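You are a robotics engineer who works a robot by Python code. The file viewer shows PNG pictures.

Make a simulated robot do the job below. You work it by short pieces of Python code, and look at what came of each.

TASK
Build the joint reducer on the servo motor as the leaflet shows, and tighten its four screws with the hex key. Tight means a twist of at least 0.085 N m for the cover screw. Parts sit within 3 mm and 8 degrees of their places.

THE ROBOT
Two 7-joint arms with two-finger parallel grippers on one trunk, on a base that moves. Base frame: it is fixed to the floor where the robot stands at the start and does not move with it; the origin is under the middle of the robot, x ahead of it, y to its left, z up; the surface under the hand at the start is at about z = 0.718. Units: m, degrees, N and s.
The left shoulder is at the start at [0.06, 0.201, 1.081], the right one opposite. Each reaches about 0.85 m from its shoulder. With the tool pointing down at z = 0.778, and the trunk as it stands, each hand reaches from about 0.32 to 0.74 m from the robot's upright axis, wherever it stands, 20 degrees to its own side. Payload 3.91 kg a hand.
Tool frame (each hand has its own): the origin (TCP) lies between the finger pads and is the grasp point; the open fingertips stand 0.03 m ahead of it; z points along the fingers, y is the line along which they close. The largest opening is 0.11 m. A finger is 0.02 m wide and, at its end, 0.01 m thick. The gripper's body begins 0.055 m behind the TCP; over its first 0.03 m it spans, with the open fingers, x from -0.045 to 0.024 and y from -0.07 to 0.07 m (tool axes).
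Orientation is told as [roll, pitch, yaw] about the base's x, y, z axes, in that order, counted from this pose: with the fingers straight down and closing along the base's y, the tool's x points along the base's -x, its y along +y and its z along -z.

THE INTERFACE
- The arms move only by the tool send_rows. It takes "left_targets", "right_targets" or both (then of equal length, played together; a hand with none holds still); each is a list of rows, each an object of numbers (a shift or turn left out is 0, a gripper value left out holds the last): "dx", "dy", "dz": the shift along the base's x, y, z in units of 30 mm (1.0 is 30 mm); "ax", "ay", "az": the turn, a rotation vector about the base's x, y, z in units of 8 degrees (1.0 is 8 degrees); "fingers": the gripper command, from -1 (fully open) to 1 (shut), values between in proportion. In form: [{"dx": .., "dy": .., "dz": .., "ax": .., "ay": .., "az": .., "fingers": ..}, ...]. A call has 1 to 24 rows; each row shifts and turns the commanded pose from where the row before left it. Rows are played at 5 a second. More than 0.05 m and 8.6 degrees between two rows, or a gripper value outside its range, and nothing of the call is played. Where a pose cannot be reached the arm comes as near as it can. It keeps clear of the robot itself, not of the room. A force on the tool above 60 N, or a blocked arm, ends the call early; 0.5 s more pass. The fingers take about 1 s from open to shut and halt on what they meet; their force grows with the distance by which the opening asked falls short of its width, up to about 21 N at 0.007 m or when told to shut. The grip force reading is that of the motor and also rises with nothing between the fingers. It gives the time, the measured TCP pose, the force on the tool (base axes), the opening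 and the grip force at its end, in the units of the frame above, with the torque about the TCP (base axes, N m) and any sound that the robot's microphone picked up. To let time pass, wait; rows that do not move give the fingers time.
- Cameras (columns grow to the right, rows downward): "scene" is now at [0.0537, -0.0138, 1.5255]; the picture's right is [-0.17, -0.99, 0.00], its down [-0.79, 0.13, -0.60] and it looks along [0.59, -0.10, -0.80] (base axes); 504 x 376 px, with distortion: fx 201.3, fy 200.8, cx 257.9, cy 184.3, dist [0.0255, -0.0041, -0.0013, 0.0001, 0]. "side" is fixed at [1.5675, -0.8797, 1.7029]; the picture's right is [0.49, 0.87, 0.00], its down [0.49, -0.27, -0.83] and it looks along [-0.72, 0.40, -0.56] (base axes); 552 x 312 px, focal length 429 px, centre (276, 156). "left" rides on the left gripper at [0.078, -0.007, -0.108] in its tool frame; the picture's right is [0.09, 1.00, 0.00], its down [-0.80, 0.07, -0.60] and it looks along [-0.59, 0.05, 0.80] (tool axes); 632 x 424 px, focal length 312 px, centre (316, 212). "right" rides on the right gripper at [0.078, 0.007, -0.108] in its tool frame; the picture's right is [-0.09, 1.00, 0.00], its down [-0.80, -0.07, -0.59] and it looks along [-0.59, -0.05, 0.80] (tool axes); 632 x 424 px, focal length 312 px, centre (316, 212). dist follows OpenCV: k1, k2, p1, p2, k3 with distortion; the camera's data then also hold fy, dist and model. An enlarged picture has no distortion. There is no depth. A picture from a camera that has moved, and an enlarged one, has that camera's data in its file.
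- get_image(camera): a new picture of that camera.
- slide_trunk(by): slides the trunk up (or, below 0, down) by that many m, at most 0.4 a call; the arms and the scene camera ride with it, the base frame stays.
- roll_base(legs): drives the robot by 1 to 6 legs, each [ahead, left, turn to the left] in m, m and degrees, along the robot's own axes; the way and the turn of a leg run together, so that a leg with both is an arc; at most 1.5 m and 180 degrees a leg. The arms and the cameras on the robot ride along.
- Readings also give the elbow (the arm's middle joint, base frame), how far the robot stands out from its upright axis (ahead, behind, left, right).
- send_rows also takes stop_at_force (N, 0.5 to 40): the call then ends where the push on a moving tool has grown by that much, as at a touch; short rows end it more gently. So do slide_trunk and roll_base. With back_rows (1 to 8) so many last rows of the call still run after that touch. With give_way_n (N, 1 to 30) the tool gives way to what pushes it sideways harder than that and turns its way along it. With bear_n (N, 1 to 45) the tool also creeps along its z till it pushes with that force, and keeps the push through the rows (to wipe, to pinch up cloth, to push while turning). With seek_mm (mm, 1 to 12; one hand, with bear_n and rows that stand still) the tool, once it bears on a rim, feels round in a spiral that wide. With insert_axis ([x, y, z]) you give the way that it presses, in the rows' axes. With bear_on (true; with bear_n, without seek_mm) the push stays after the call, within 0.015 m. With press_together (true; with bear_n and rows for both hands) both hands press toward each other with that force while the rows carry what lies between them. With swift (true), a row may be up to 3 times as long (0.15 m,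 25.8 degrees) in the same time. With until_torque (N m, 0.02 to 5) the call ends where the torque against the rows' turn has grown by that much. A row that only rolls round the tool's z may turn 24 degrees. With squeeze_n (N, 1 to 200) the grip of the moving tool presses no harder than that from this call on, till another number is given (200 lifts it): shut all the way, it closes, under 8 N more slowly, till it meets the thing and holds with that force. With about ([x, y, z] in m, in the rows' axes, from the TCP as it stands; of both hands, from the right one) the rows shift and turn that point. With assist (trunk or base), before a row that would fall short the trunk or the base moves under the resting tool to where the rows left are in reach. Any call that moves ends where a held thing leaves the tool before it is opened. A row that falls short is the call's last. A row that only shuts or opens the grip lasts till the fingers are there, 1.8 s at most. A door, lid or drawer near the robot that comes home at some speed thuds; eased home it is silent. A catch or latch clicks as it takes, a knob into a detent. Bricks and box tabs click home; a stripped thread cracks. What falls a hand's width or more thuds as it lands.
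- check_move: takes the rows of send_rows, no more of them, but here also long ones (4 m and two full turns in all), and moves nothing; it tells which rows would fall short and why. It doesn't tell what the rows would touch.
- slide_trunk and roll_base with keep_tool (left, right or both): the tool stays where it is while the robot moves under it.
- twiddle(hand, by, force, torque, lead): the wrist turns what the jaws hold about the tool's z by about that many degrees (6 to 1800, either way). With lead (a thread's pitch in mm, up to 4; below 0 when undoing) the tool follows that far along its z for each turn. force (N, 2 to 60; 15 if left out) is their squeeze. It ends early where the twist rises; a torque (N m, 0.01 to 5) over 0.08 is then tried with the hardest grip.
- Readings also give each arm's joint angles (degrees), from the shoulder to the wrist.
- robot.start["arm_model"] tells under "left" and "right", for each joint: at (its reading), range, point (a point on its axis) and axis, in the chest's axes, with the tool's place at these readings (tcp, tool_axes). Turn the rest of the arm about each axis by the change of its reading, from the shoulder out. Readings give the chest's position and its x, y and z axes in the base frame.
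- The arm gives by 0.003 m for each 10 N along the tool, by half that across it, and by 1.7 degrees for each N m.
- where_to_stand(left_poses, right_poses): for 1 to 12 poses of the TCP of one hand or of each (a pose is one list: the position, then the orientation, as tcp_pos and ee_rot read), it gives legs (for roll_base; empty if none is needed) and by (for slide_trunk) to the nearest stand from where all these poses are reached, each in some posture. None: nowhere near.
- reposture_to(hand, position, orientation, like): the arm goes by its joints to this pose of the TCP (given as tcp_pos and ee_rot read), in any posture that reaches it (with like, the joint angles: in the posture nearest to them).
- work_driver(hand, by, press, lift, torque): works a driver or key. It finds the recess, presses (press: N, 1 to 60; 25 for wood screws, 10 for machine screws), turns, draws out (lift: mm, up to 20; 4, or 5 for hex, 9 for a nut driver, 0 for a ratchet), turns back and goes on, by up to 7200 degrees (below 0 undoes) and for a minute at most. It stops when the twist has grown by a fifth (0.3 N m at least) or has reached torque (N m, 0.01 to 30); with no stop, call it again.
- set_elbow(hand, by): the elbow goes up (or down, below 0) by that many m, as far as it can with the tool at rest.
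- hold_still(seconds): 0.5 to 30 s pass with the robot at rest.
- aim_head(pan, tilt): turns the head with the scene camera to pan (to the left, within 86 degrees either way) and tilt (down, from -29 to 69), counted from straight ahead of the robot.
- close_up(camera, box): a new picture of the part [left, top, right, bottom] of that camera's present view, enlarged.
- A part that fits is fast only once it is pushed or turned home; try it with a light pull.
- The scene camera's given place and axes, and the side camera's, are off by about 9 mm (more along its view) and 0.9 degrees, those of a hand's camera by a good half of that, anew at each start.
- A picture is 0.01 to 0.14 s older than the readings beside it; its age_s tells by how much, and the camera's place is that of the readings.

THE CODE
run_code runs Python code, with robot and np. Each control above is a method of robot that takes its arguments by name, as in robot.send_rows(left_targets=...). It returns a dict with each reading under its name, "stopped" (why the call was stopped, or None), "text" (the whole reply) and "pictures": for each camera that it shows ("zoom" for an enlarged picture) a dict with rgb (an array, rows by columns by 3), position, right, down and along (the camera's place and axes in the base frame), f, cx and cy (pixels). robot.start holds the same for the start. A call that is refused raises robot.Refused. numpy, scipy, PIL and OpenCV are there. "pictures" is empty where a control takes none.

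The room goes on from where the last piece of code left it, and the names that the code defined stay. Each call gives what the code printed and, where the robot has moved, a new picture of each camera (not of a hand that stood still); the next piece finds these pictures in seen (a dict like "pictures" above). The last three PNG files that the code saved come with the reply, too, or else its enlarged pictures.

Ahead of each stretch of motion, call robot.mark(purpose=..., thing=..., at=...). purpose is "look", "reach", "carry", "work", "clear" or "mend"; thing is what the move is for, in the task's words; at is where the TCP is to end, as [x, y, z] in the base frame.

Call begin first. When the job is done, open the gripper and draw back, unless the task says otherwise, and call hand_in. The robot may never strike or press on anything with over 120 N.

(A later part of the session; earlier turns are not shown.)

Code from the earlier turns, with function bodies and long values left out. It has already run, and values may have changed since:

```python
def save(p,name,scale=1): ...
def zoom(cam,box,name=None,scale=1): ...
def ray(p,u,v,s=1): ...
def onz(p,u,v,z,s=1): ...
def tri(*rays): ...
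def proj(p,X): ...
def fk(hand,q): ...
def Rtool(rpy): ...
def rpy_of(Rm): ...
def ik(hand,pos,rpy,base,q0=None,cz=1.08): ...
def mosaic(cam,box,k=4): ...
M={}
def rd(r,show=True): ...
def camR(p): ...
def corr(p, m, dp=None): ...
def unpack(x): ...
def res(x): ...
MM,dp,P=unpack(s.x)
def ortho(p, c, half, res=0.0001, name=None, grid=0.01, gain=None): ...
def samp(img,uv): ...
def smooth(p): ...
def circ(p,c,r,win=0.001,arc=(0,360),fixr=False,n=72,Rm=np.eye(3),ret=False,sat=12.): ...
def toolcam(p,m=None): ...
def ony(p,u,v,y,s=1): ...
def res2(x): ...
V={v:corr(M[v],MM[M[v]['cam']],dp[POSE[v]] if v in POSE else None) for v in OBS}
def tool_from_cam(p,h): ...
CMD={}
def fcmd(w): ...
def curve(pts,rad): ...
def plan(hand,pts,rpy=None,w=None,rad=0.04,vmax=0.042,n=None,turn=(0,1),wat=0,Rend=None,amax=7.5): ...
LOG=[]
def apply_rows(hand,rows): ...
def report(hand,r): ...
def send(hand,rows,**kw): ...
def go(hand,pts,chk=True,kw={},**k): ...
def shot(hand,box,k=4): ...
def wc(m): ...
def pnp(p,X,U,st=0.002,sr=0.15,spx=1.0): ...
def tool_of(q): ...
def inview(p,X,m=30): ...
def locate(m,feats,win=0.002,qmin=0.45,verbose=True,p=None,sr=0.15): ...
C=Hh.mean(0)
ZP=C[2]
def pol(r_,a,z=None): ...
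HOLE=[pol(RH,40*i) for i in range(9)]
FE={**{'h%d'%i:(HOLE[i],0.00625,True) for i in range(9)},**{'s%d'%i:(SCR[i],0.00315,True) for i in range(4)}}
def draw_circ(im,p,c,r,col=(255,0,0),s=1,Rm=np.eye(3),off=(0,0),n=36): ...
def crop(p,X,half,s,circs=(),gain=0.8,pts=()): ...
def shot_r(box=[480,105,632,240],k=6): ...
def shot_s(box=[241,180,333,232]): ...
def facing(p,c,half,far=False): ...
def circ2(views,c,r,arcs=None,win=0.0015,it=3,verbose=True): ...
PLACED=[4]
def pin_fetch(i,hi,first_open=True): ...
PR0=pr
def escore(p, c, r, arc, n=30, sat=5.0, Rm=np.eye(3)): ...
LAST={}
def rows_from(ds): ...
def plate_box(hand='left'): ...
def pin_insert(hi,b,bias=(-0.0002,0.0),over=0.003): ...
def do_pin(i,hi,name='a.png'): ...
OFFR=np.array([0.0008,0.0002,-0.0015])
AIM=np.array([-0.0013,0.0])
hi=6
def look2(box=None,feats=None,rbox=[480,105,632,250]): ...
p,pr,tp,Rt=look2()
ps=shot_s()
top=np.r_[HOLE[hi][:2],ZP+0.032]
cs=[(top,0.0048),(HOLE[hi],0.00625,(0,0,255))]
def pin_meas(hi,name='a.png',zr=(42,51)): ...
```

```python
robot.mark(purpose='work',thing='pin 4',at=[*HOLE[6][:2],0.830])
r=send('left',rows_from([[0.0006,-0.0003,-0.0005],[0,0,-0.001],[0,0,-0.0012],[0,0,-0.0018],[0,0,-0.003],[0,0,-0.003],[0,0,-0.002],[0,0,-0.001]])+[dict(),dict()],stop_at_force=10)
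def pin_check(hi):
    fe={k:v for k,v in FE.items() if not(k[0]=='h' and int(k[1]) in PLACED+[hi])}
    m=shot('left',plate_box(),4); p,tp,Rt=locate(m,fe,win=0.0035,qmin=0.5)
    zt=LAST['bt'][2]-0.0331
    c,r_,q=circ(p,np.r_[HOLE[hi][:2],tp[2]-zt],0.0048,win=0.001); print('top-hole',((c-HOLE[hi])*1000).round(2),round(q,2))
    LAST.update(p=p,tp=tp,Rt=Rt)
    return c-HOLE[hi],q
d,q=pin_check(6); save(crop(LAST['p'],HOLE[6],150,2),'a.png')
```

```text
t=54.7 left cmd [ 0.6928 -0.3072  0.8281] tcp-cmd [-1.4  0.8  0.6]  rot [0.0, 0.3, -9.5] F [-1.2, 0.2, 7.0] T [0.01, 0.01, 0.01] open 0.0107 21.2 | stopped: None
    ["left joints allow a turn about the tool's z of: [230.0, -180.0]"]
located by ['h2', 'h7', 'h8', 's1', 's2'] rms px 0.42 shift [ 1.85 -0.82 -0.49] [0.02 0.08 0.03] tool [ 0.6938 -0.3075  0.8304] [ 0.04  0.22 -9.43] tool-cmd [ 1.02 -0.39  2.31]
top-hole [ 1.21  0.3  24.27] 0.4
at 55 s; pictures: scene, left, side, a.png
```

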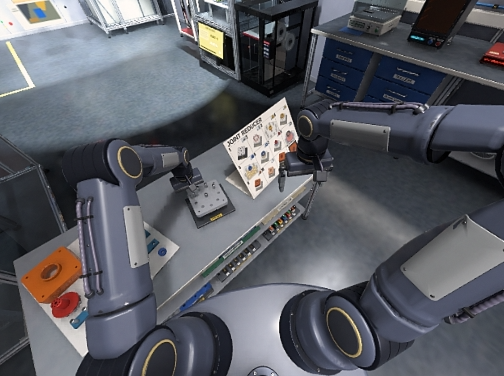

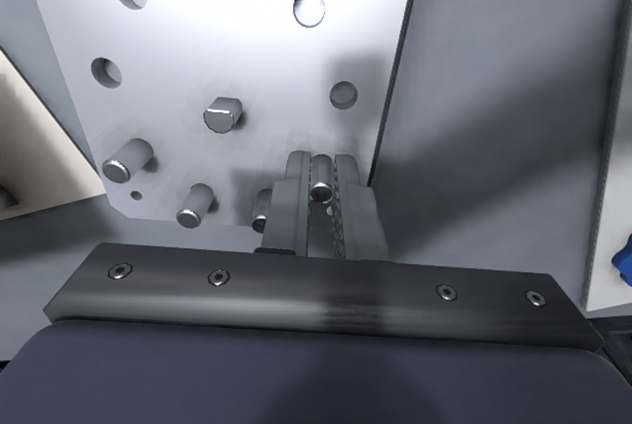

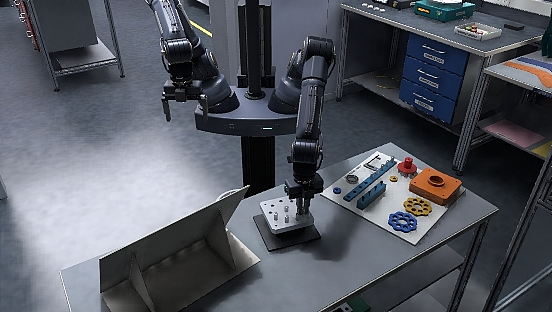

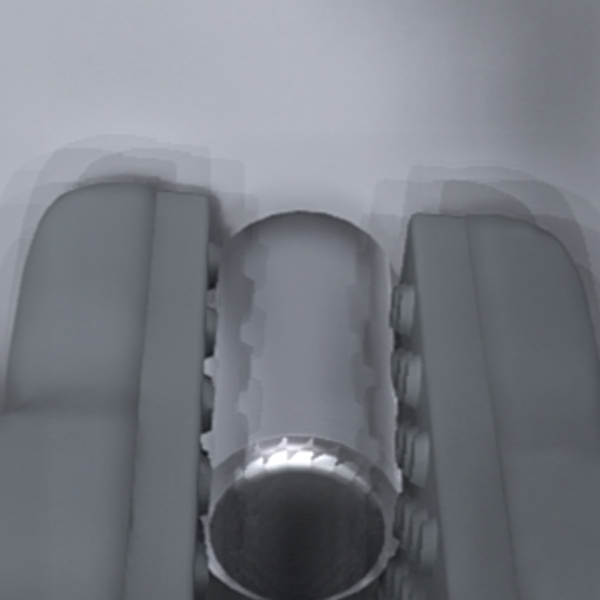

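```python
PLACED.append(6)
def pin_fetch(i,hi):
    c0=CMD['left'][0].copy()
    robot.mark(purpose='clear',thing='pin %d'%(i-1),at=[c0[0],c0[1],0.88])
    send('left',[dict(fingers=fcmd(0.023))])
    tgt=np.r_[P['p%d'%i][:2],0.7764]-OFFR
    robot.mark(purpose='reach',thing='pin %d'%i,at=[*P['p%d'%i][:2],0.776])
    rows=plan('left',[[c0[0],c0[1],0.885],[tgt[0],tgt[1],0.875],tgt],rad=[0.03,0.06,0],vmax=0.048)
    r=send('left',rows+[dict(),dict(fingers=1.0)])
    assert 0.009<r['left_opening']<0.012 and not r['stopped']
    c0=CMD['left'][0].copy(); tgt=np.r_[HOLE[hi][:2]+AIM,0.858]
    robot.mark(purpose='carry',thing='pin %d'%i,at=[*HOLE[hi][:2],0.835])
    rows=plan('left',[[c0[0],c0[1],0.895],[tgt[0],tgt[1],0.897],tgt],rad=[0.085,0.028,0],vmax=0.048)
    rows[-1]['dz']-=0.002/0.03
    r=send('left',rows+rows_from([[0,0,-0.003],[0,0,-0.002],[0,0,-0.001]]))
    assert not r['stopped']
def pin_insert(hi,b,over=0.0028):
    e=(HOLE[hi]-b)[:2]; h=b[2]-0.0011-ZP; tot=h+0.010+over
    z1=max(h-0.0012,0.0004)
    ds=([np.r_[e*0.6,-z1*0.4],np.r_[e*0.4,-z1*0.6]] if z1>0.002 else [np.r_[e,-z1]])+[[0,0,-0.0012],[0,0,-0.0014],[0,0,-0.002]]
    rem=tot-z1-0.0046; ds+=[[0,0,-rem*k] for k in(0.36,0.32,0.2,0.12)]
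    r=send('left',rows_from(ds)+[dict(),dict()],stop_at_force=12)
    d,q=pin_check(hi); return r,d
def do_pin(i,hi,name='a.png'):
    pin_fetch(i,hi); b,tp=pin_meas(hi,name)
    e=(HOLE[hi]-b); assert np.linalg.norm(e[:2])<0.005 and 0.003<-e[2]<0.011 and LAST['good']
    if np.linalg.norm(e[:2])>0.0009:
        dz=min(e[2]+0.0035,0); bt=LAST['bt']
        send('left',rows_from([np.r_[e[:2]*0.5,dz*0.3],np.r_[e[:2]*0.4,dz*0.4],[0,0,dz*0.3]])+[dict()])
        m=shot('left',plate_box(),4); fe={k:v for k,v in FE.items() if not(k[0]=='h' and int(k[1]) in PLACED+[hi])}
        p,tp,Rt=locate(m,fe,win=0.0035,qmin=0.5); b=tp+Rt@bt; print('bottom-hole',((b-HOLE[hi])*1000).round(2))
        assert np.linalg.norm((b-HOLE[hi])[:2])<0.002
    r,d=pin_insert(hi,b)
    assert d[2]<0.0248 and not r['stopped']
    PLACED.append(hi)
OFFR=np.array([0.0008,0.0008,-0.0015]); AIM=np.array([-0.0015,0.0])
do_pin(5,2,'a.png')
```

```text
t=55.9 left cmd [ 0.6928 -0.3072  0.8281] tcp-cmd [-1.5  1.   0.9]  rot [0.0, 0.4, -9.5] F [-0.4, -1.1, -0.4] T [-0.02, -0.02, -0.01] open 0.0229 0.0 | stopped: None
    ["left joints allow a turn about the tool's z of: [230.0, -180.0]"]
t=60.3 left cmd [0.5938 0.0628 0.7779] tcp-cmd [-1.6  0.1 -2.8]  rot [0.3, 0.1, -9.5] F [-0.4, -0.2, 0.3] T [-0.01, -0.02, 0.01] open 0.0111 21.4 | stopped: None
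    ["left joints allow a turn about the tool's z of: [200.0, -250.0]"]
t=65.1 left cmd [ 0.6414 -0.3968  0.85  ] tcp-cmd [-2.4  2.2 -2.7]  rot [-0.1, 0.1, -9.4] F [-0.4, 0.0, -0.4] T [0.02, 0.04, 0.0] open 0.0107 21.0 | stopped: None
    ["left joints allow a turn about the tool's z of: [240.0, -160.0]"]
located by ['h0', 'h1', 'h7', 'h8', 's0', 's3'] rms px 0.18 shift [ 0.17 -1.72  0.91] [-0.01  0.03  0.02] tool [ 0.6422 -0.3954  0.8491] [-0.2   0.02 -9.47] tool-cmd [ 0.79  1.37 -0.94]
grid [-0.3   0.   47.25]
circ2 [ 0.6424 -0.3956  0.8018] miss mm [0.06 0.06] [0.94, 0.79]
bottom in tool [-0.33 -0.01 47.27] top in tool [ 0.    0.14 14.17] bottom-hole [-0.43  1.15  5.9 ]
t=66.0 left cmd [ 0.6418 -0.3978  0.8476] tcp-cmd [-2.1  1.8 -0.5]  rot [-0.1, 0.1, -9.5] F [-0.2, -0.1, 0.9] T [0.01, 0.0, 0.02] open 0.0107 21.0 | stopped: None
    ["left joints allow a turn about the tool's z of: [240.0, -160.0]"]
located by ['h0', 'h1', 'h7', 'h8', 's0', 's1', 's3'] rms px 0.26 shift [ 2.03 -2.14  0.63] [0.04 0.08 0.06] tool [ 0.6427 -0.3972  0.8472] [-0.04  0.1  -9.46] tool-cmd [ 0.98  0.61 -0.4 ]
bottom-hole [ 0.1  -0.5   4.04]
t=68.2 left cmd [ 0.6417 -0.3973  0.8319] tcp-cmd [-1.1  2.1  1.3]  rot [0.0, 0.1, -9.4] F [-0.3, 2.9, 7.3] T [0.09, 0.05, -0.03] open 0.0107 20.9 | stopped: None
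    ["left joints allow a turn about the tool's z of: [240.0, -160.0]"]
located by ['h0', 'h1', 'h7', 'h8', 's0', 's3'] rms px 0.21 shift [ 1.72 -1.23  1.45] [-0.01  0.02  0.05] tool [ 0.6426 -0.3971  0.8344] [-0.04 -0.02 -9.44] tool-cmd [0.99 0.19 2.52]
top-hole [ 0.25 -0.21 24.32] 0.65
at 68 s; pictures: scene, left, side, a.png
```

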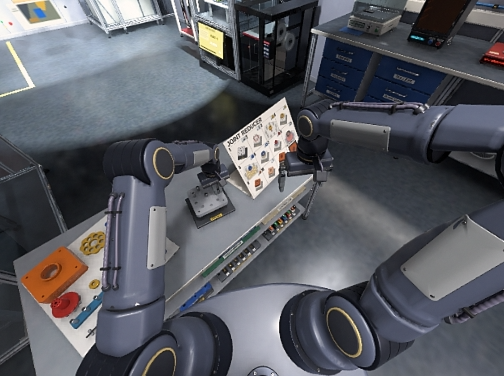

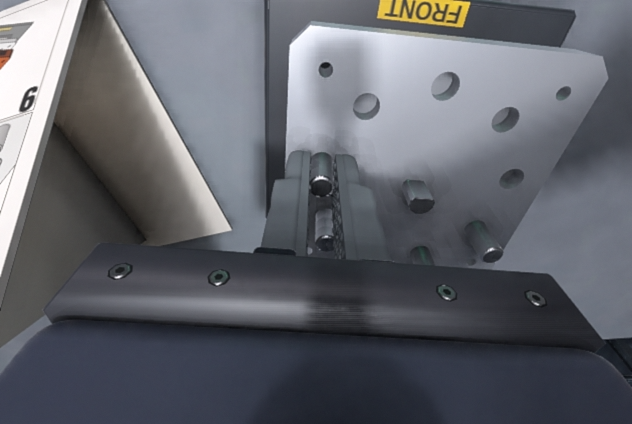

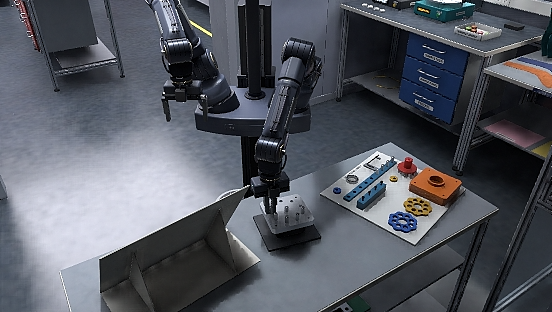

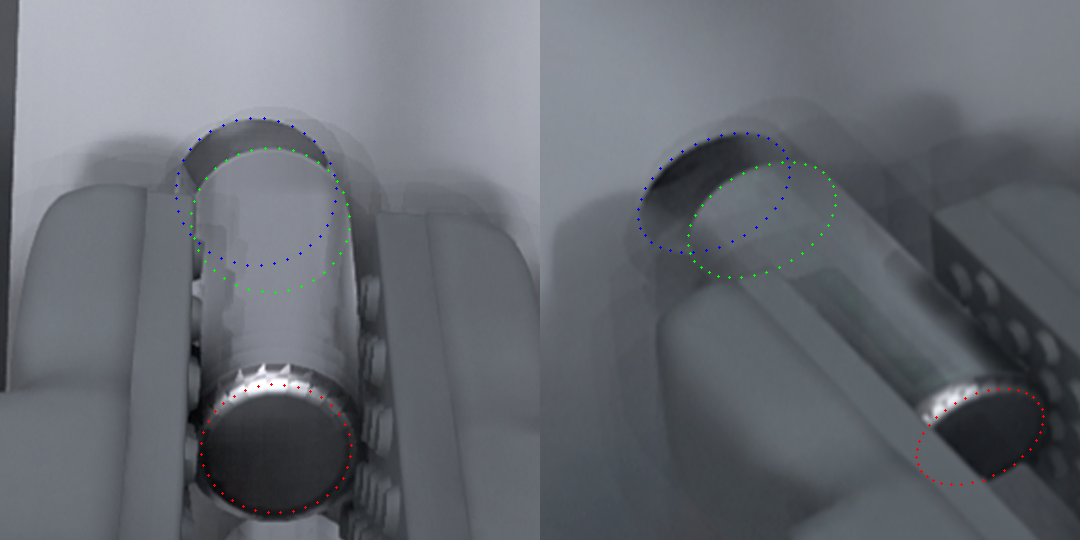

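```python
AIM=np.array([-0.0012,-0.0002])
do_pin(6,7,'a.png'); do_pin(7,1,'b.png')
```

```text
t=69.4 left cmd [ 0.6417 -0.3973  0.8319] tcp-cmd [-1.3  2.   1.6]  rot [0.0, 0.1, -9.4] F [-0.4, -0.1, 0.3] T [0.01, 0.08, -0.01] open 0.0229 0.1 | stopped: None
    ["left joints allow a turn about the tool's z of: [240.0, -160.0]"]
t=74.6 left cmd [0.5819 0.0987 0.7779] tcp-cmd [-2.9  2.6 -0.6]  rot [-0.3, 0.2, -9.5] F [-0.3, -1.1, 0.0] T [-0.09, 0.0, 0.01] open 0.0107 21.1 | stopped: None
    ["left joints allow a turn about the tool's z of: [200.0, -260.0]"]
t=78.8 left cmd [ 0.6583 -0.2955  0.85  ] tcp-cmd [-2.3 -0.6 -1.6]  rot [-0.2, 0.2, -9.4] F [0.6, 0.3, -0.2] T [-0.02, -0.01, -0.02] open 0.0107 20.8 | stopped: None
    ["left joints allow a turn about the tool's z of: [230.0, -180.0]"]
located by ['h0', 'h1', 'h8', 's0', 's1', 's2', 's3'] rms px 0.24 shift [ 0.63 -1.03  1.2 ] [0.03 0.14 0.05] tool [ 0.6594 -0.2963  0.8497] [-0.09  0.32 -9.43] tool-cmd [ 1.14 -0.75 -0.33]
grid [-2.1   0.   48.15]
circ2 [ 0.6612 -0.2967  0.8017] miss mm [0.03 0.03] [1.0, 0.88]
bottom in tool [-2.06 -0.08 47.96] top in tool [-1.37  0.13 14.87] bottom-hole [ 1.68 -1.39  5.81]
t=79.8 left cmd [ 0.6568 -0.2943  0.8477] tcp-cmd [-1.2  0.8  0.3]  rot [-0.2, 0.2, -9.4] F [0.1, -0.7, -0.6] T [0.0, -0.02, 0.02] open 0.0107 20.9 | stopped: None
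    ["left joints allow a turn about the tool's z of: [230.0, -180.0]"]
located by ['h0', 'h1', 'h8', 's0', 's1', 's2', 's3'] rms px 0.28 shift [ 1.34 -0.12  0.33] [0.06 0.19 0.09] tool [ 0.6581 -0.2941  0.8471] [-0.04  0.32 -9.36] tool-cmd [ 1.37  0.19 -0.6 ]
bottom-hole [0.4  0.84 3.23]
t=82.0 left cmd [ 0.6564 -0.2951  0.8328] tcp-cmd [-1.8  0.7  1.7]  rot [-0.3, 0.0, -9.4] F [1.3, -1.2, 4.2] T [-0.03, -0.05, 0.03] open 0.0107 21.5 | stopped: None
    ["left joints allow a turn about the tool's z of: [230.0, -180.0]"]
located by ['h0', 'h1', 'h8', 's0', 's1', 's3'] rms px 0.28 shift [ 2.03 -0.97  0.61] [ 0.08  0.14 -0.01] tool [ 0.6575 -0.2946  0.8346] [-0.22  0.14 -9.42] tool-cmd [1.15 0.52 1.84]
top-hole [-0.31  0.5  23.84] 0.61
t=83.2 left cmd [ 0.6564 -0.2951  0.8328] tcp-cmd [-1.9  0.8  1.9]  rot [-0.1, 0.3, -9.5] F [-0.7, 0.1, 0.0] T [-0.03, -0.01, 0.0] open 0.0228 0.1 | stopped: None
    ["left joints allow a turn about the tool's z of: [230.0, -180.0]"]
t=88.1 left cmd [0.5702 0.1345 0.7779] tcp-cmd [-1.7  0.5 -1.7]  rot [0.0, 0.2, -9.6] F [0.0, -2.3, 0.2] T [-0.08, 0.03, 0.01] open 0.0107 20.9 | stopped: None
    ["left joints allow a turn about the tool's z of: [190.0, -270.0]"]
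t=93.3 left cmd [ 0.614  -0.3744  0.85  ] tcp-cmd [-2.4  0.9 -1.7]  rot [0.0, 0.2, -9.5] F [0.0, 0.6, 0.5] T [-0.02, 0.04, -0.01] open 0.0107 21.0 | stopped: None
    ["left joints allow a turn about the tool's z of: [240.0, -170.0]"]
located by ['h0', 'h8', 's0', 's3'] rms px 0.08 shift [ 1.13 -1.26 -0.32] [-0.02 -0.01  0.  ] tool [ 0.6149 -0.3753  0.8497] [ 0.11  0.11 -9.48] tool-cmd [ 0.81 -0.89 -0.35]
grid [-2.1   0.   46.65]
circ2 [ 0.6168 -0.3755  0.8031] miss mm [0.04 0.04] [0.94, 0.94]
bottom in tool [-2.09 -0.05 46.59] top in tool [-1.73  0.1  13.49] bottom-hole [ 1.59 -1.39  7.16]
t=94.2 left cmd [ 0.6126 -0.3731  0.8463] tcp-cmd [-2.9 -0.2 -1.5]  rot [0.0, 0.2, -9.5] F [0.1, 0.3, -0.6] T [-0.02, -0.02, -0.02] open 0.0107 21.1 | stopped: None
    ["left joints allow a turn about the tool's z of: [240.0, -170.0]"]
located by ['h0', 'h8', 's0', 's3'] rms px 0.12 shift [ 1.64 -1.01  0.3 ] [-0.   -0.02 -0.02] tool [ 0.6126 -0.3733  0.8461] [ 0.05  0.05 -9.5 ] tool-cmd [ 0.04 -0.16 -0.2 ]
bottom-hole [-0.58  0.54  3.65]
t=96.4 left cmd [ 0.6132 -0.3737  0.831 ] tcp-cmd [-2.2  0.5  1.7]  rot [0.1, 0.3, -9.4] F [-2.9, 3.5, 8.2] T [0.1, 0.13, -0.01] open 0.0107 21.0 | stopped: None
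    ["left joints allow a turn about the tool's z of: [240.0, -170.0]"]
located by ['h0', 'h8', 's0', 's3'] rms px 0.12 shift [ 0.88 -1.25  0.71] [-0.03 -0.01  0.04] tool [ 0.6134 -0.3741  0.8339] [ 0.28  0.21 -9.45] tool-cmd [ 0.19 -0.4   2.88]
top-hole [ 0.06 -0.08 24.48] 0.88
at 96 s; pictures: scene, left, side, a.png, b.png
```

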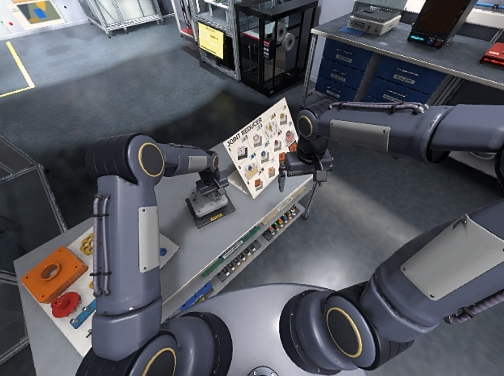

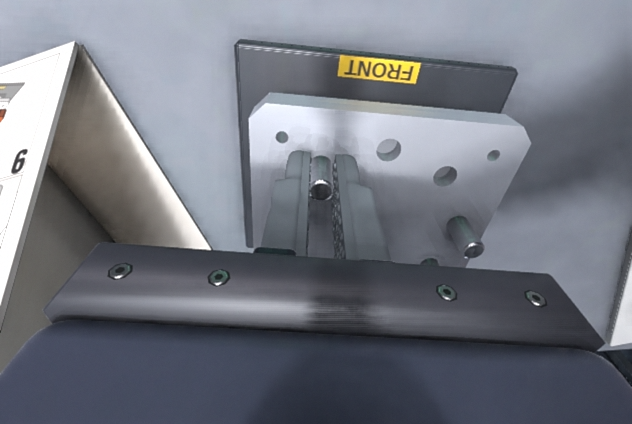

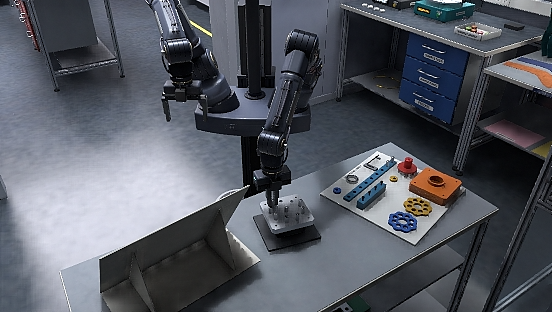

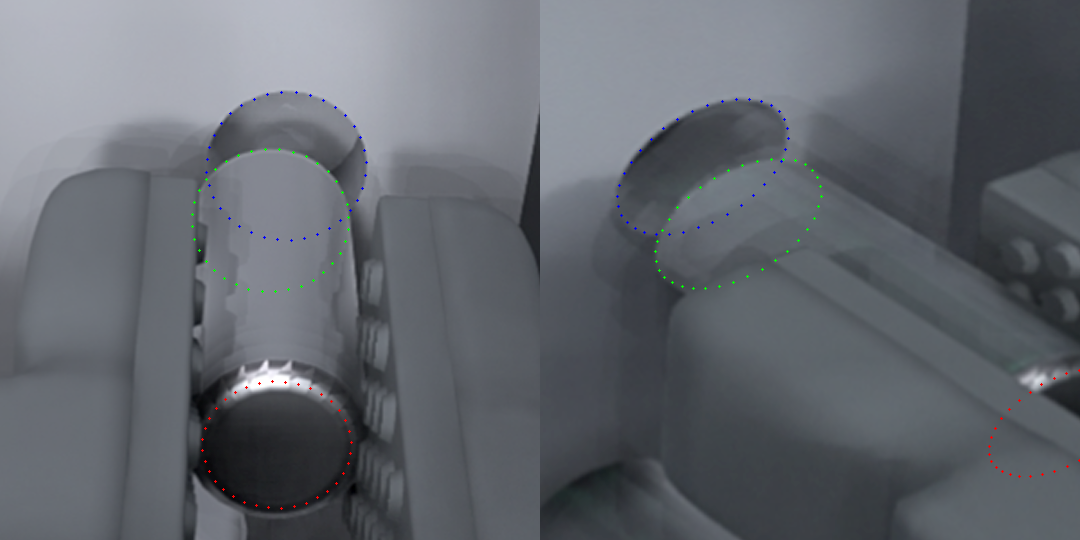

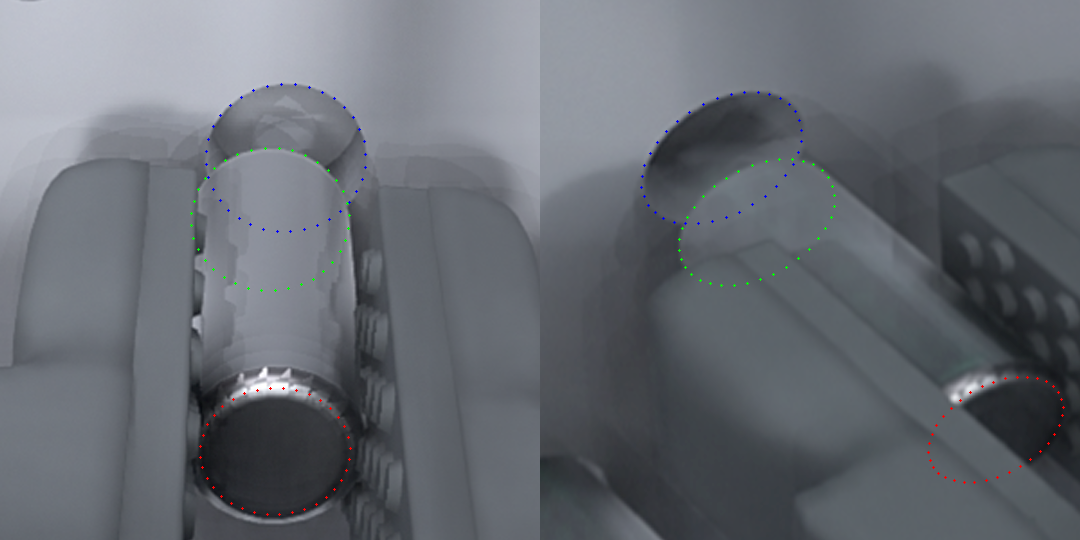

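```python
def soften(e): 
    n=np.linalg.norm(e); return e*max(0.6,(n-0.0008)/max(n,1e-9))
def do_pin(i,hi,name='a.png'):
    pin_fetch(i,hi); b,tp=pin_meas(hi,name)
    e=(HOLE[hi]-b); assert np.linalg.norm(e[:2])<0.005 and 0.003<-e[2]<0.011 and LAST['good']
    if np.linalg.norm(e[:2])>0.0009:
        dz=min(e[2]+0.0035,0); bt=LAST['bt']; e2=soften(e[:2])
        send('left',rows_from([np.r_[e2*0.55,dz*0.3],np.r_[e2*0.45,dz*0.4],[0,0,dz*0.3]])+[dict()])
        m=shot('left',plate_box(),4); fe={k:v for k,v in FE.items() if not(k[0]=='h' and int(k[1]) in PLACED+[hi])}
        p,tp,Rt=locate(m,fe,win=0.0035,qmin=0.5); b=tp+Rt@bt; print('bottom-hole',((b-HOLE[hi])*1000).round(2))
        assert np.linalg.norm((b-HOLE[hi])[:2])<0.002
    b=b.copy(); b[:2]=HOLE[hi][:2]+0.7*(b-HOLE[hi])[:2]
    r,d=pin_insert(hi,b)
    assert d[2]<0.0249 and not r['stopped']
    PLACED.append(hi)
OFFR=np.array([-0.0005,0.0012,-0.0015]); AIM=np.array([-0.0012,0.0003])
do_pin(8,8,'a.png'); do_pin(9,0,'b.png')
```

```text
t=97.6 left cmd [ 0.6132 -0.3737  0.831 ] tcp-cmd [-2.2  0.9  2.3]  rot [0.1, 0.2, -9.5] F [0.2, -0.7, -1.1] T [0.09, -0.01, 0.03] open 0.023 0.1 | stopped: None
    ["left joints allow a turn about the tool's z of: [240.0, -170.0]"]
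t=103.0 left cmd [0.5596 0.17   0.7779] tcp-cmd [-0.5  0.8 -0.5]  rot [-0.1, 0.3, -9.5] F [0.8, -2.1, -0.4] T [-0.02, 0.02, 0.01] open 0.0106 21.6 | stopped: None
    ["left joints allow a turn about the tool's z of: [180.0, -270.0]"]
t=108.0 left cmd [ 0.6249 -0.3076  0.85  ] tcp-cmd [-2.2  1.4 -3.4]  rot [0.0, 0.1, -9.4] F [0.6, -0.3, -0.2] T [-0.01, 0.02, 0.02] open 0.0106 20.5 | stopped: None
    ["left joints allow a turn about the tool's z of: [240.0, -180.0]"]
located by ['h0', 's0', 's3'] rms px 0.09 shift [ 1.13 -1.26  1.48] [-0.   -0.03 -0.05] tool [ 0.6262 -0.3074  0.8481] [ 0.1   0.04 -9.4 ] tool-cmd [ 1.32  0.25 -1.86]
grid [ 1.1   0.15 48.  ]
circ2 [ 0.625  -0.307   0.8003] miss mm [0.04 0.04] [1.0, 0.72]
bottom in tool [ 1.21  0.09 47.85] top in tool [ 1.64  0.   14.75] bottom-hole [-1.08  0.92  4.4 ]
t=108.9 left cmd [ 0.6255 -0.3082  0.8491] tcp-cmd [-1.   1.9 -2.8]  rot [0.0, 0.1, -9.4] F [0.2, -0.6, -0.7] T [0.01, -0.01, 0.05] open 0.0106 21.2 | stopped: None
    ["left joints allow a turn about the tool's z of: [240.0, -180.0]"]
located by ['h0', 's0', 's3'] rms px 0.06 shift [ 0.97 -1.72  0.01] [-0.02 -0.01  0.02] tool [ 0.6263 -0.3081  0.8475] [ 0.08 -0.05 -9.45] tool-cmd [ 0.76  0.11 -1.61]
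bottom-hole [-0.92  0.2   3.75]
t=111.1 left cmd [ 0.6262 -0.3083  0.8337] tcp-cmd [-0.9  1.  -0.3]  rot [-0.1, 0.2, -9.4] F [-2.2, 0.5, 6.8] T [0.0, 0.11, 0.01] open 0.0106 21.0 | stopped: None
    ["left joints allow a turn about the tool's z of: [240.0, -180.0]"]
located by ['h0', 's0', 's3'] rms px 0.12 shift [ 1.55 -1.38  1.09] [ 0.01 -0.03 -0.06] tool [ 0.6273 -0.3084  0.8346] [-0.04 -0.04 -9.42] tool-cmd [ 1.13 -0.08  0.98]
top-hole [-0.41 -0.29 24.  ] 0.62
t=112.3 left cmd [ 0.6262 -0.3083  0.8337] tcp-cmd [-1.8  0.6 -1.1]  rot [0.0, 0.1, -9.4] F [0.0, 0.2, 0.2] T [-0.06, 0.03, 0.01] open 0.0225 0.1 | stopped: None
    ["left joints allow a turn about the tool's z of: [240.0, -180.0]"]
t=117.4 left cmd [0.548  0.2057 0.7779] tcp-cmd [0.3 0.8 0.3]  rot [-0.1, 0.2, -9.4] F [-0.1, -1.4, 0.3] T [-0.04, -0.02, 0.02] open 0.0107 21.2 | stopped: None
    ["left joints allow a turn about the tool's z of: [180.0, -270.0]"]
t=120.5 left cmd [ 0.5847 -0.1309  0.8962] tcp-cmd [-1.9 -1.  -1.4]  rot [0.1, 0.2, -9.4] F [0.4, -0.5, 0.7] T [-0.04, 0.02, 0.01] open 0.0107 21.5 | stopped: None
    ["left joints allow a turn about the tool's z of: [230.0, -220.0]"]
t=123.1 left cmd [ 0.6074 -0.3388  0.85  ] tcp-cmd [-1.   0.1 -0.6]  rot [0.1, 0.2, -9.4] F [0.4, 0.1, 0.4] T [0.0, 0.01, -0.03] open 0.0107 21.1 | stopped: None
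    ["left joints allow a turn about the tool's z of: [240.0, -180.0]"]
located by ['s0', 's3'] rms px 0.09 shift [ 0.73 -2.25  0.74] [-0.04 -0.01  0.02] tool [ 0.6082 -0.3399  0.8495] [ 0.05  0.2  -9.45] tool-cmd [ 0.75 -1.12 -0.53]
grid [ 0.8  0.  48.9]
circ2 [ 0.607  -0.3397  0.801 ] miss mm [0.01 0.01] [0.88, 0.82]
bottom in tool [ 0.98 -0.08 48.52] top in tool [ 1.54  0.08 15.42] bottom-hole [-1.59 -0.66  5.07]
t=124.0 left cmd [ 0.6084 -0.3384  0.8484] tcp-cmd [-0.8  1.  -2.2]  rot [0.0, 0.2, -9.4] F [0.0, -0.5, -0.1] T [0.01, 0.01, 0.01] open 0.0107 20.9 | stopped: None
    ["left joints allow a turn about the tool's z of: [240.0, -180.0]"]
located by ['s0', 's3'] rms px 0.14 shift [ 1.3  -1.29 -0.79] [-0.04 -0.01  0.05] tool [ 0.6099 -0.3381  0.8479] [-0.03  0.15 -9.49] tool-cmd [ 1.53  0.32 -0.53]
bottom-hole [0.17 1.09 3.5 ]
t=126.2 left cmd [ 0.6082 -0.3392  0.8332] tcp-cmd [-2.1  0.5  2.7]  rot [0.1, 0.2, -9.4] F [-0.2, 1.6, 6.3] T [0.06, 0.04, -0.01] open 0.0107 21.7 | stopped: None
    ["left joints allow a turn about the tool's z of: [240.0, -180.0]"]
located by ['s0', 's3'] rms px 0.10 shift [ 1.64 -1.36  0.08] [ 0.   -0.02 -0.05] tool [ 0.6093 -0.3396  0.8356] [ 0.1   0.18 -9.41] tool-cmd [ 1.1  -0.4   2.32]
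top-hole [-0.37 -0.11 24.24] 0.54
at 126 s; pictures: scene, left, side, a.png, b.png
```

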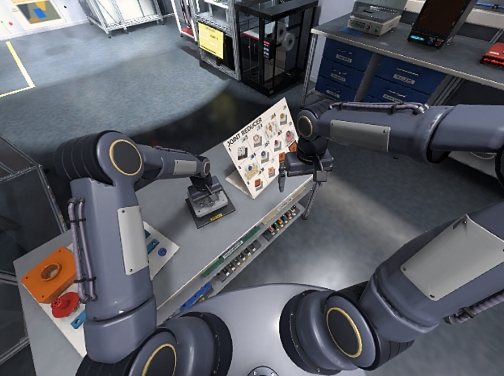

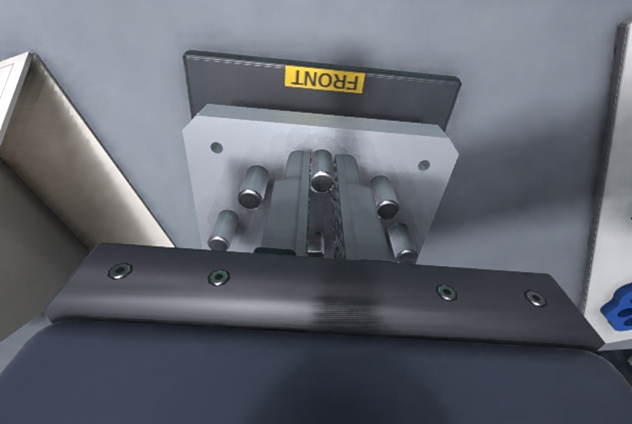

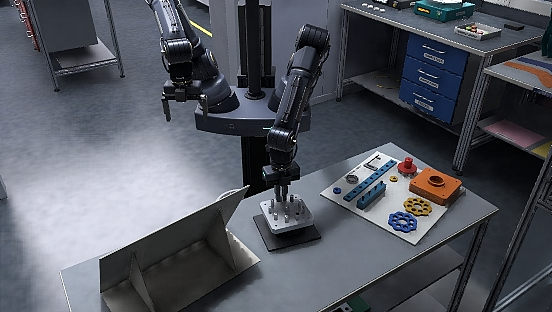

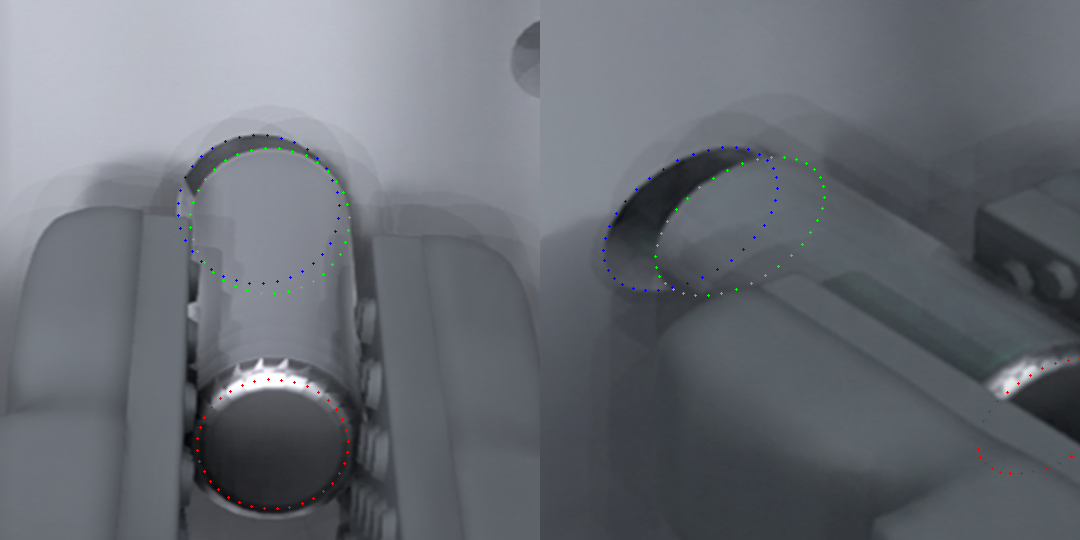

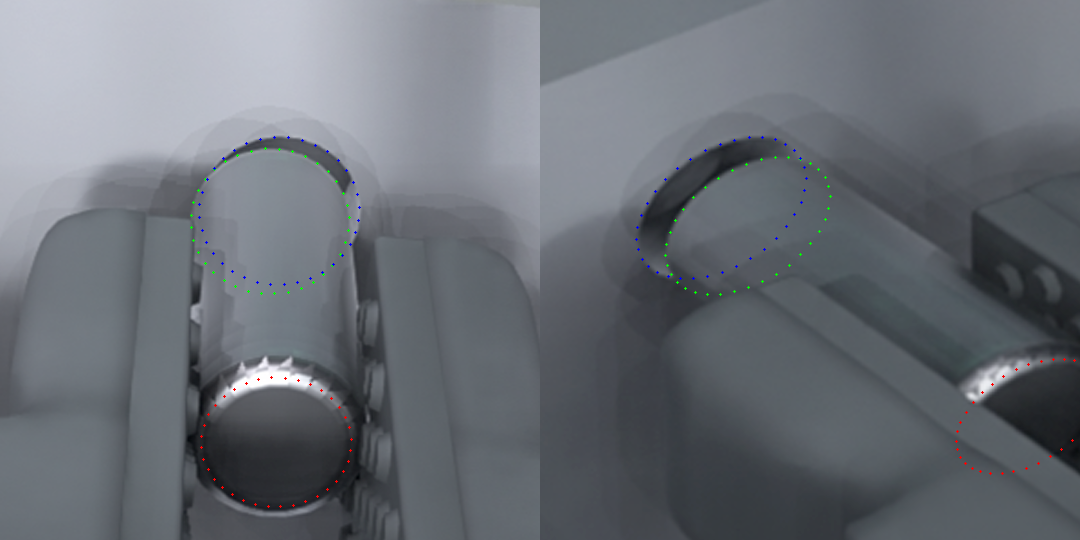

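```python
VV=[V['L0'],V['R0'],V['SD0']]
def fit3(views,c,r,zr=0.003,arcs=None,win=0.002):
    # free radius in view 0, then triangulate
    c=np.array(c,float)
    for k in range(3):
        c1,r,q=circ(views[0],c,r,win=win if k==0 else 0.0005,arc=(0,360) if arcs is None or arcs[0] is None else arcs[0])
        c=circ2(views,c1,r,arcs=arcs,win=win if k==0 else 0.0005,it=1,verbose=(k==2))
    return c,r
for n,r0 in(('yc',0.0147),('bc',0.0147)):
    c,r_=fit3(VV,P[n]+[0.0008,-0.0005,0.0005],r0); P[n]=c; print(n,c,r_*2)
c,r_=fit3([V['L0'],V['SD0']],P['br']+[0.0008,-0.0005,0.0005],0.0233); P['br']=c; print('br',c,r_*2)
c,r_=fit3(VV,P['red'],0.0145); P['red']=c; print('red top',c,r_*2)
for z in (0.750,0.753,0.756): print(z,circ(V['L0'],np.r_[c[:2],z],0.038,win=0.002))
ims=[]
for v,h,s_ in(('L0',140,2.2),('R0',140,2.2),('SD0',77,4)):
    cs=[(P['red'],r_),(np.r_[c[:2],0.753],0.038,(0,255,0)),(np.r_[c[:2],0.7263],0.029,(0,0,255))]
    ims.append(crop(V[v],np.r_[c[:2],0.756],h,s_,cs))
save(np.hstack(ims),'a.png')
```

```text
circ2 [0.6332 0.1395 0.7365] miss mm [0.07 0.24 0.3 ] [0.88, 0.92, 0.82]
yc [0.6333 0.1395 0.7365] 0.029900044301715833
circ2 [ 0.5887 -0.0911  0.7368] miss mm [0.11 0.17 0.1 ] [0.92, 0.9, 0.88]
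bc [ 0.5887 -0.0911  0.7368] 0.029703544966914814
circ2 [ 0.5619 -0.0008  0.7385] miss mm [0.14 0.14] [0.58, 0.46]
br [ 0.5619 -0.0008  0.7385] 0.045511430403894985
circ2 [0.6174 0.2182 0.7888] miss mm [0.63 0.36 0.88] [0.53, 0.62, 0.51]
red top [0.6174 0.2182 0.7888] 0.026631285261926426
0.75 (array([0.6178, 0.219 , 0.75  ]), np.float64(0.03705805628612418), 1.0)
0.753 (array([0.6155, 0.2181, 0.753 ]), np.float64(0.03767661154454423), 0.5277777777777778)
0.756 (array([0.6151, 0.2178, 0.756 ]), np.float64(0.03658724816121059), 0.6666666666666666)
at 126 s; pictures: a.png
```

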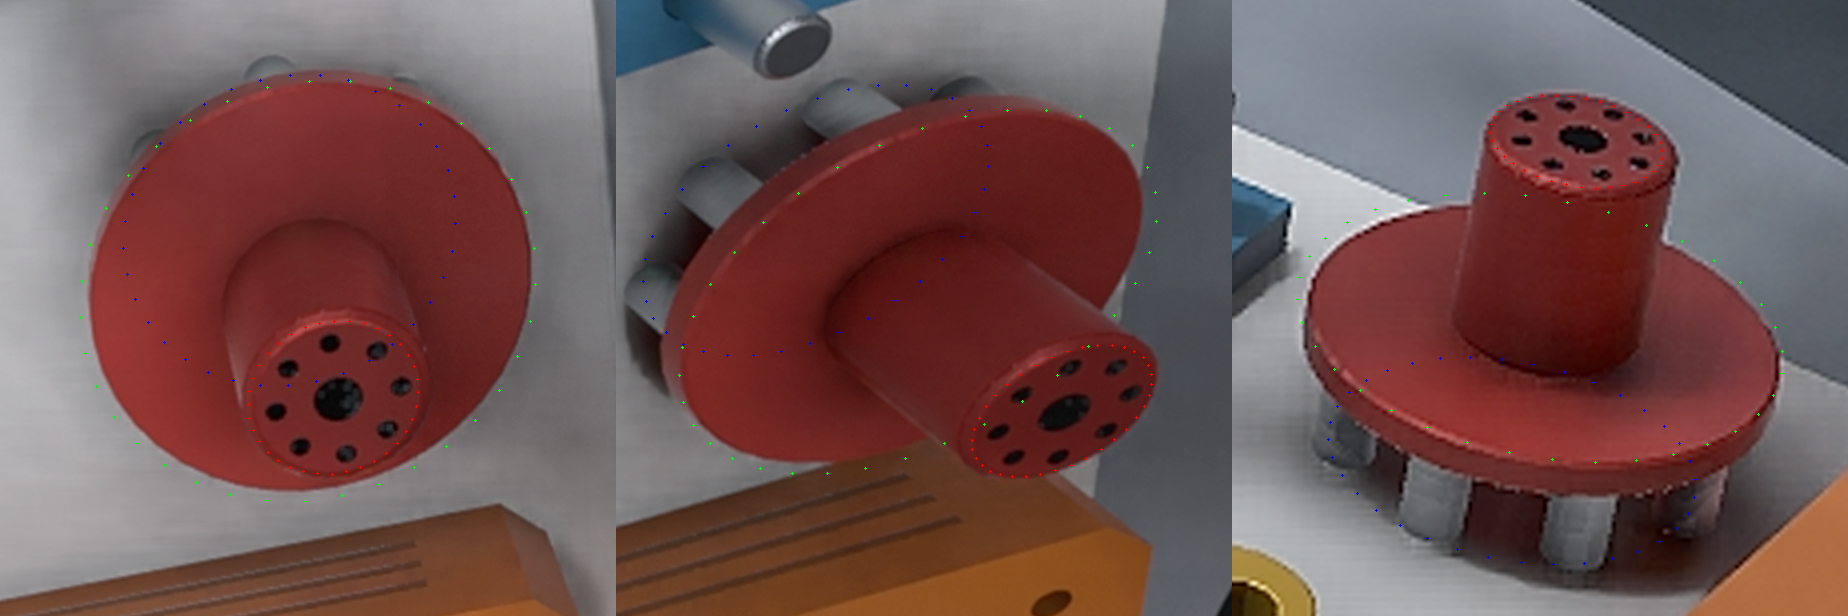

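```python
OFF=np.array([0.0008,0.0,-0.0008])
c0=CMD['left'][0].copy()
robot.mark(purpose='clear',thing='pin 9',at=[c0[0],c0[1],0.88])
send('left',[dict(fingers=fcmd(0.023))])
tgt=np.r_[P['yc'][:2],0.778]-OFF
robot.mark(purpose='reach',thing='yellow cam',at=[*P['yc'][:2],0.758])
r=go('left',[[c0[0],c0[1],0.89],[tgt[0],tgt[1],0.875],tgt],rad=[0.03,0.06,0],vmax=0.046,rpy=(0,0,18.3),w=0.040,wat=0.25,turn=(0.2,0.85))
m=shot('left',[200,20,520,250],4); M['Lyc']=m; save(m,'a.png')
```

```text
t=127.4 left cmd [ 0.6082 -0.3392  0.8332] tcp-cmd [-2.4  0.5  3. ]  rot [0.1, 0.3, -9.4] F [-0.8, 0.8, 0.2] T [-0.01, 0.0, 0.0] open 0.0229 0.0 | stopped: None
    ["left joints allow a turn about the tool's z of: [240.0, -180.0]"]
t=132.6 left cmd [0.6325 0.1395 0.7788] tcp-cmd [-3.   1.  -0.6]  rot [-0.3, 0.2, 18.3] F [0.4, 0.1, -0.2] T [0.01, 0.0, 0.0] open 0.0398 0.2 | stopped: None
    ["left joints allow a turn about the tool's z of: [210.0, -220.0]"]
at 133 s; pictures: scene, left, side, a.png
```

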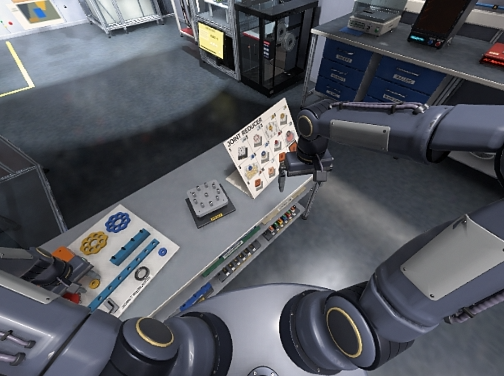

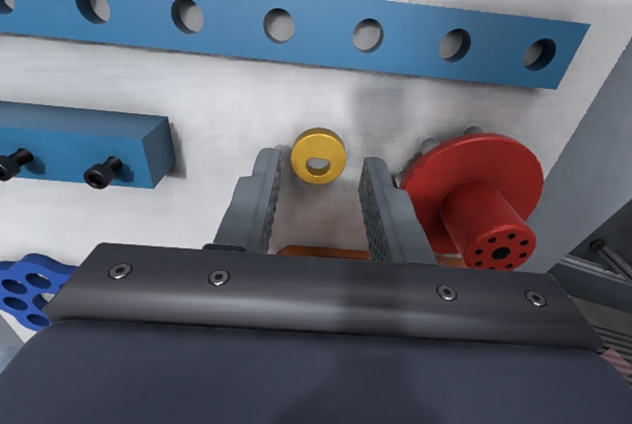

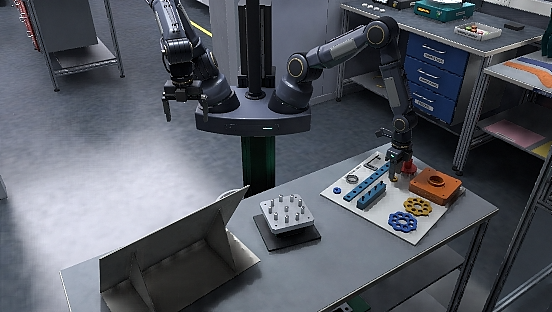

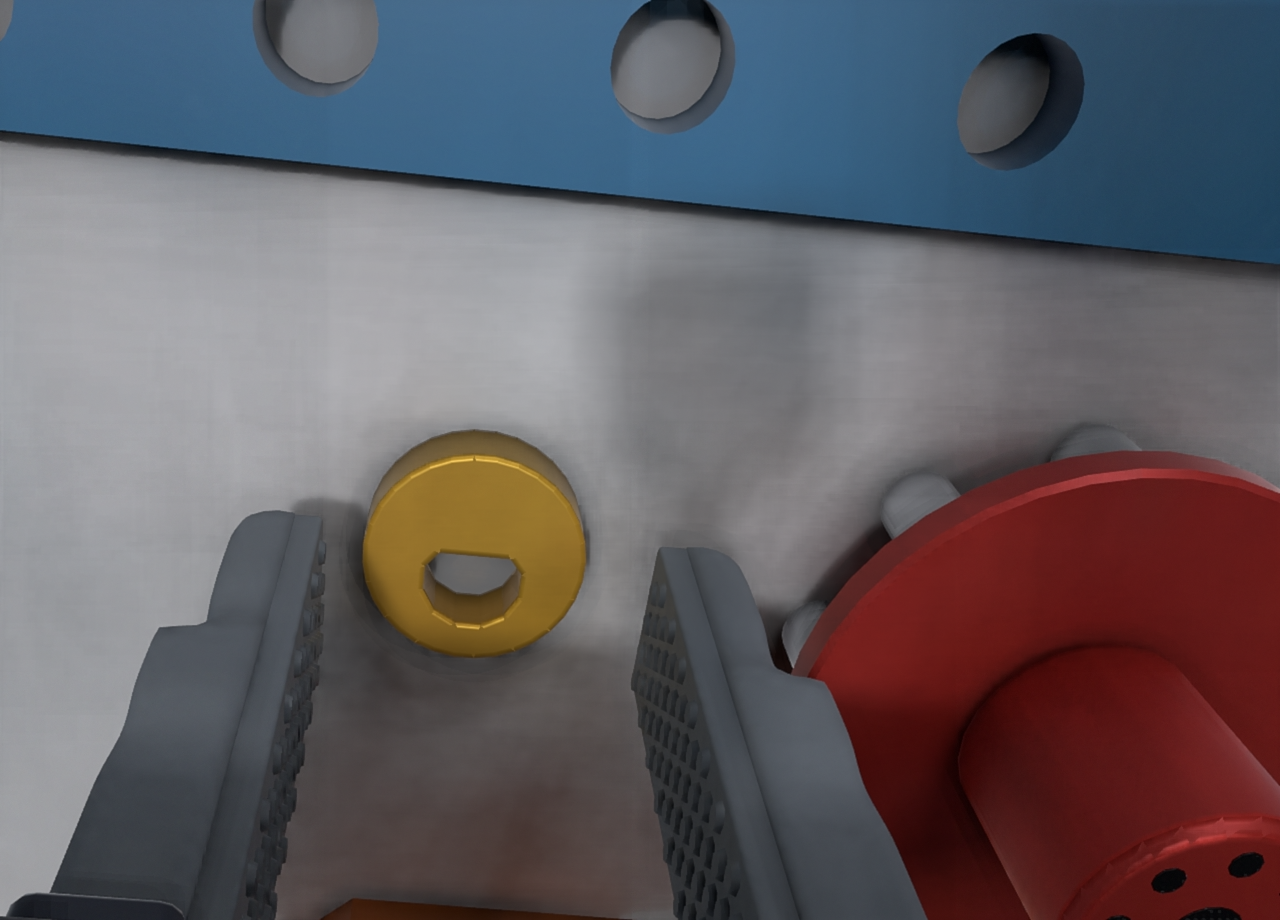

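```python
m=shot('left',[60,0,632,280],4); M['Lyc']=m
pl=np.array([P['p%d'%i] for i in range(1,10)]); A_=np.polyfit(np.arange(9),pl[:,:2],1); RK=[np.r_[A_[0]*i+A_[1],0.7363] for i in range(9)]
FR={'r%d'%(i+1):(RK[i],0.0065,False) for i in range(9)}; FR['yc']=(P['yc'],0.0149,False)
p,tp,Rt=locate(m,FR,win=0.004); V['Lyc']=p
c,r_,q=circ(p,P['yc'],0.0149); print(c,r_*2,q,'in tool',Rt.T@(c-tp)*1000)
print([circ(p,RK[i],0.0065)[1]*2 for i in (5,6,7)])
save(ortho(p,c,0.02,0.00004,grid=0.001),'a.png')
ps=shot_s(); mr=shot_r(); pr=corr(mr,np.zeros(6))|{k:PR0[k] for k in('position','right','down','along')}
PT=[]
for i in range(9):
    PT.append(circ2([pr,ps],HOLE[i]+[0,0,0.0243],0.0048,win=0.001,verbose=False)); print(i,((PT[-1]-HOLE[i])*1000).round(1),end='; ')
save(np.hstack([crop(pr,C+[0,0,0.012],350,1),crop(ps,C+[0,0,0.012],175,2)]),'b.png')
```

```text
located by ['r5', 'r6', 'r7', 'r8', 'r9', 'yc'] rms px 1.23 shift [-0.    0.27 -0.43] [ 0.06 -0.07 -0.01] tool [0.6313 0.1408 0.7789] [-0.28 -0.02 18.35] tool-cmd [-1.12  1.29  0.07]
[0.6327 0.1397 0.7365] 0.02983768270679155 0.8472222222222222 in tool [-0.9583 -1.234  42.4059]
[np.float64(0.013093709497918422), np.float64(0.013086170386008691), np.float64(0.013077237130052375)]
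0 [-0.1 -0.2 24.2]; 1 [ 0.6 -0.1 24. ]; 2 [ 0.3 -0.7 23.9]; 3 [ 0.1 -0.7 23.8]; 4 [ 0.7  0.2 24. ]; 5 [ 0.7  0.2 24. ]; 6 [ 0.7  0.  23.7]; 7 [ 0.3  0.4 23.9]; 8 [ 0.4  0.  24. ];
at 133 s; pictures: a.png, b.png
```

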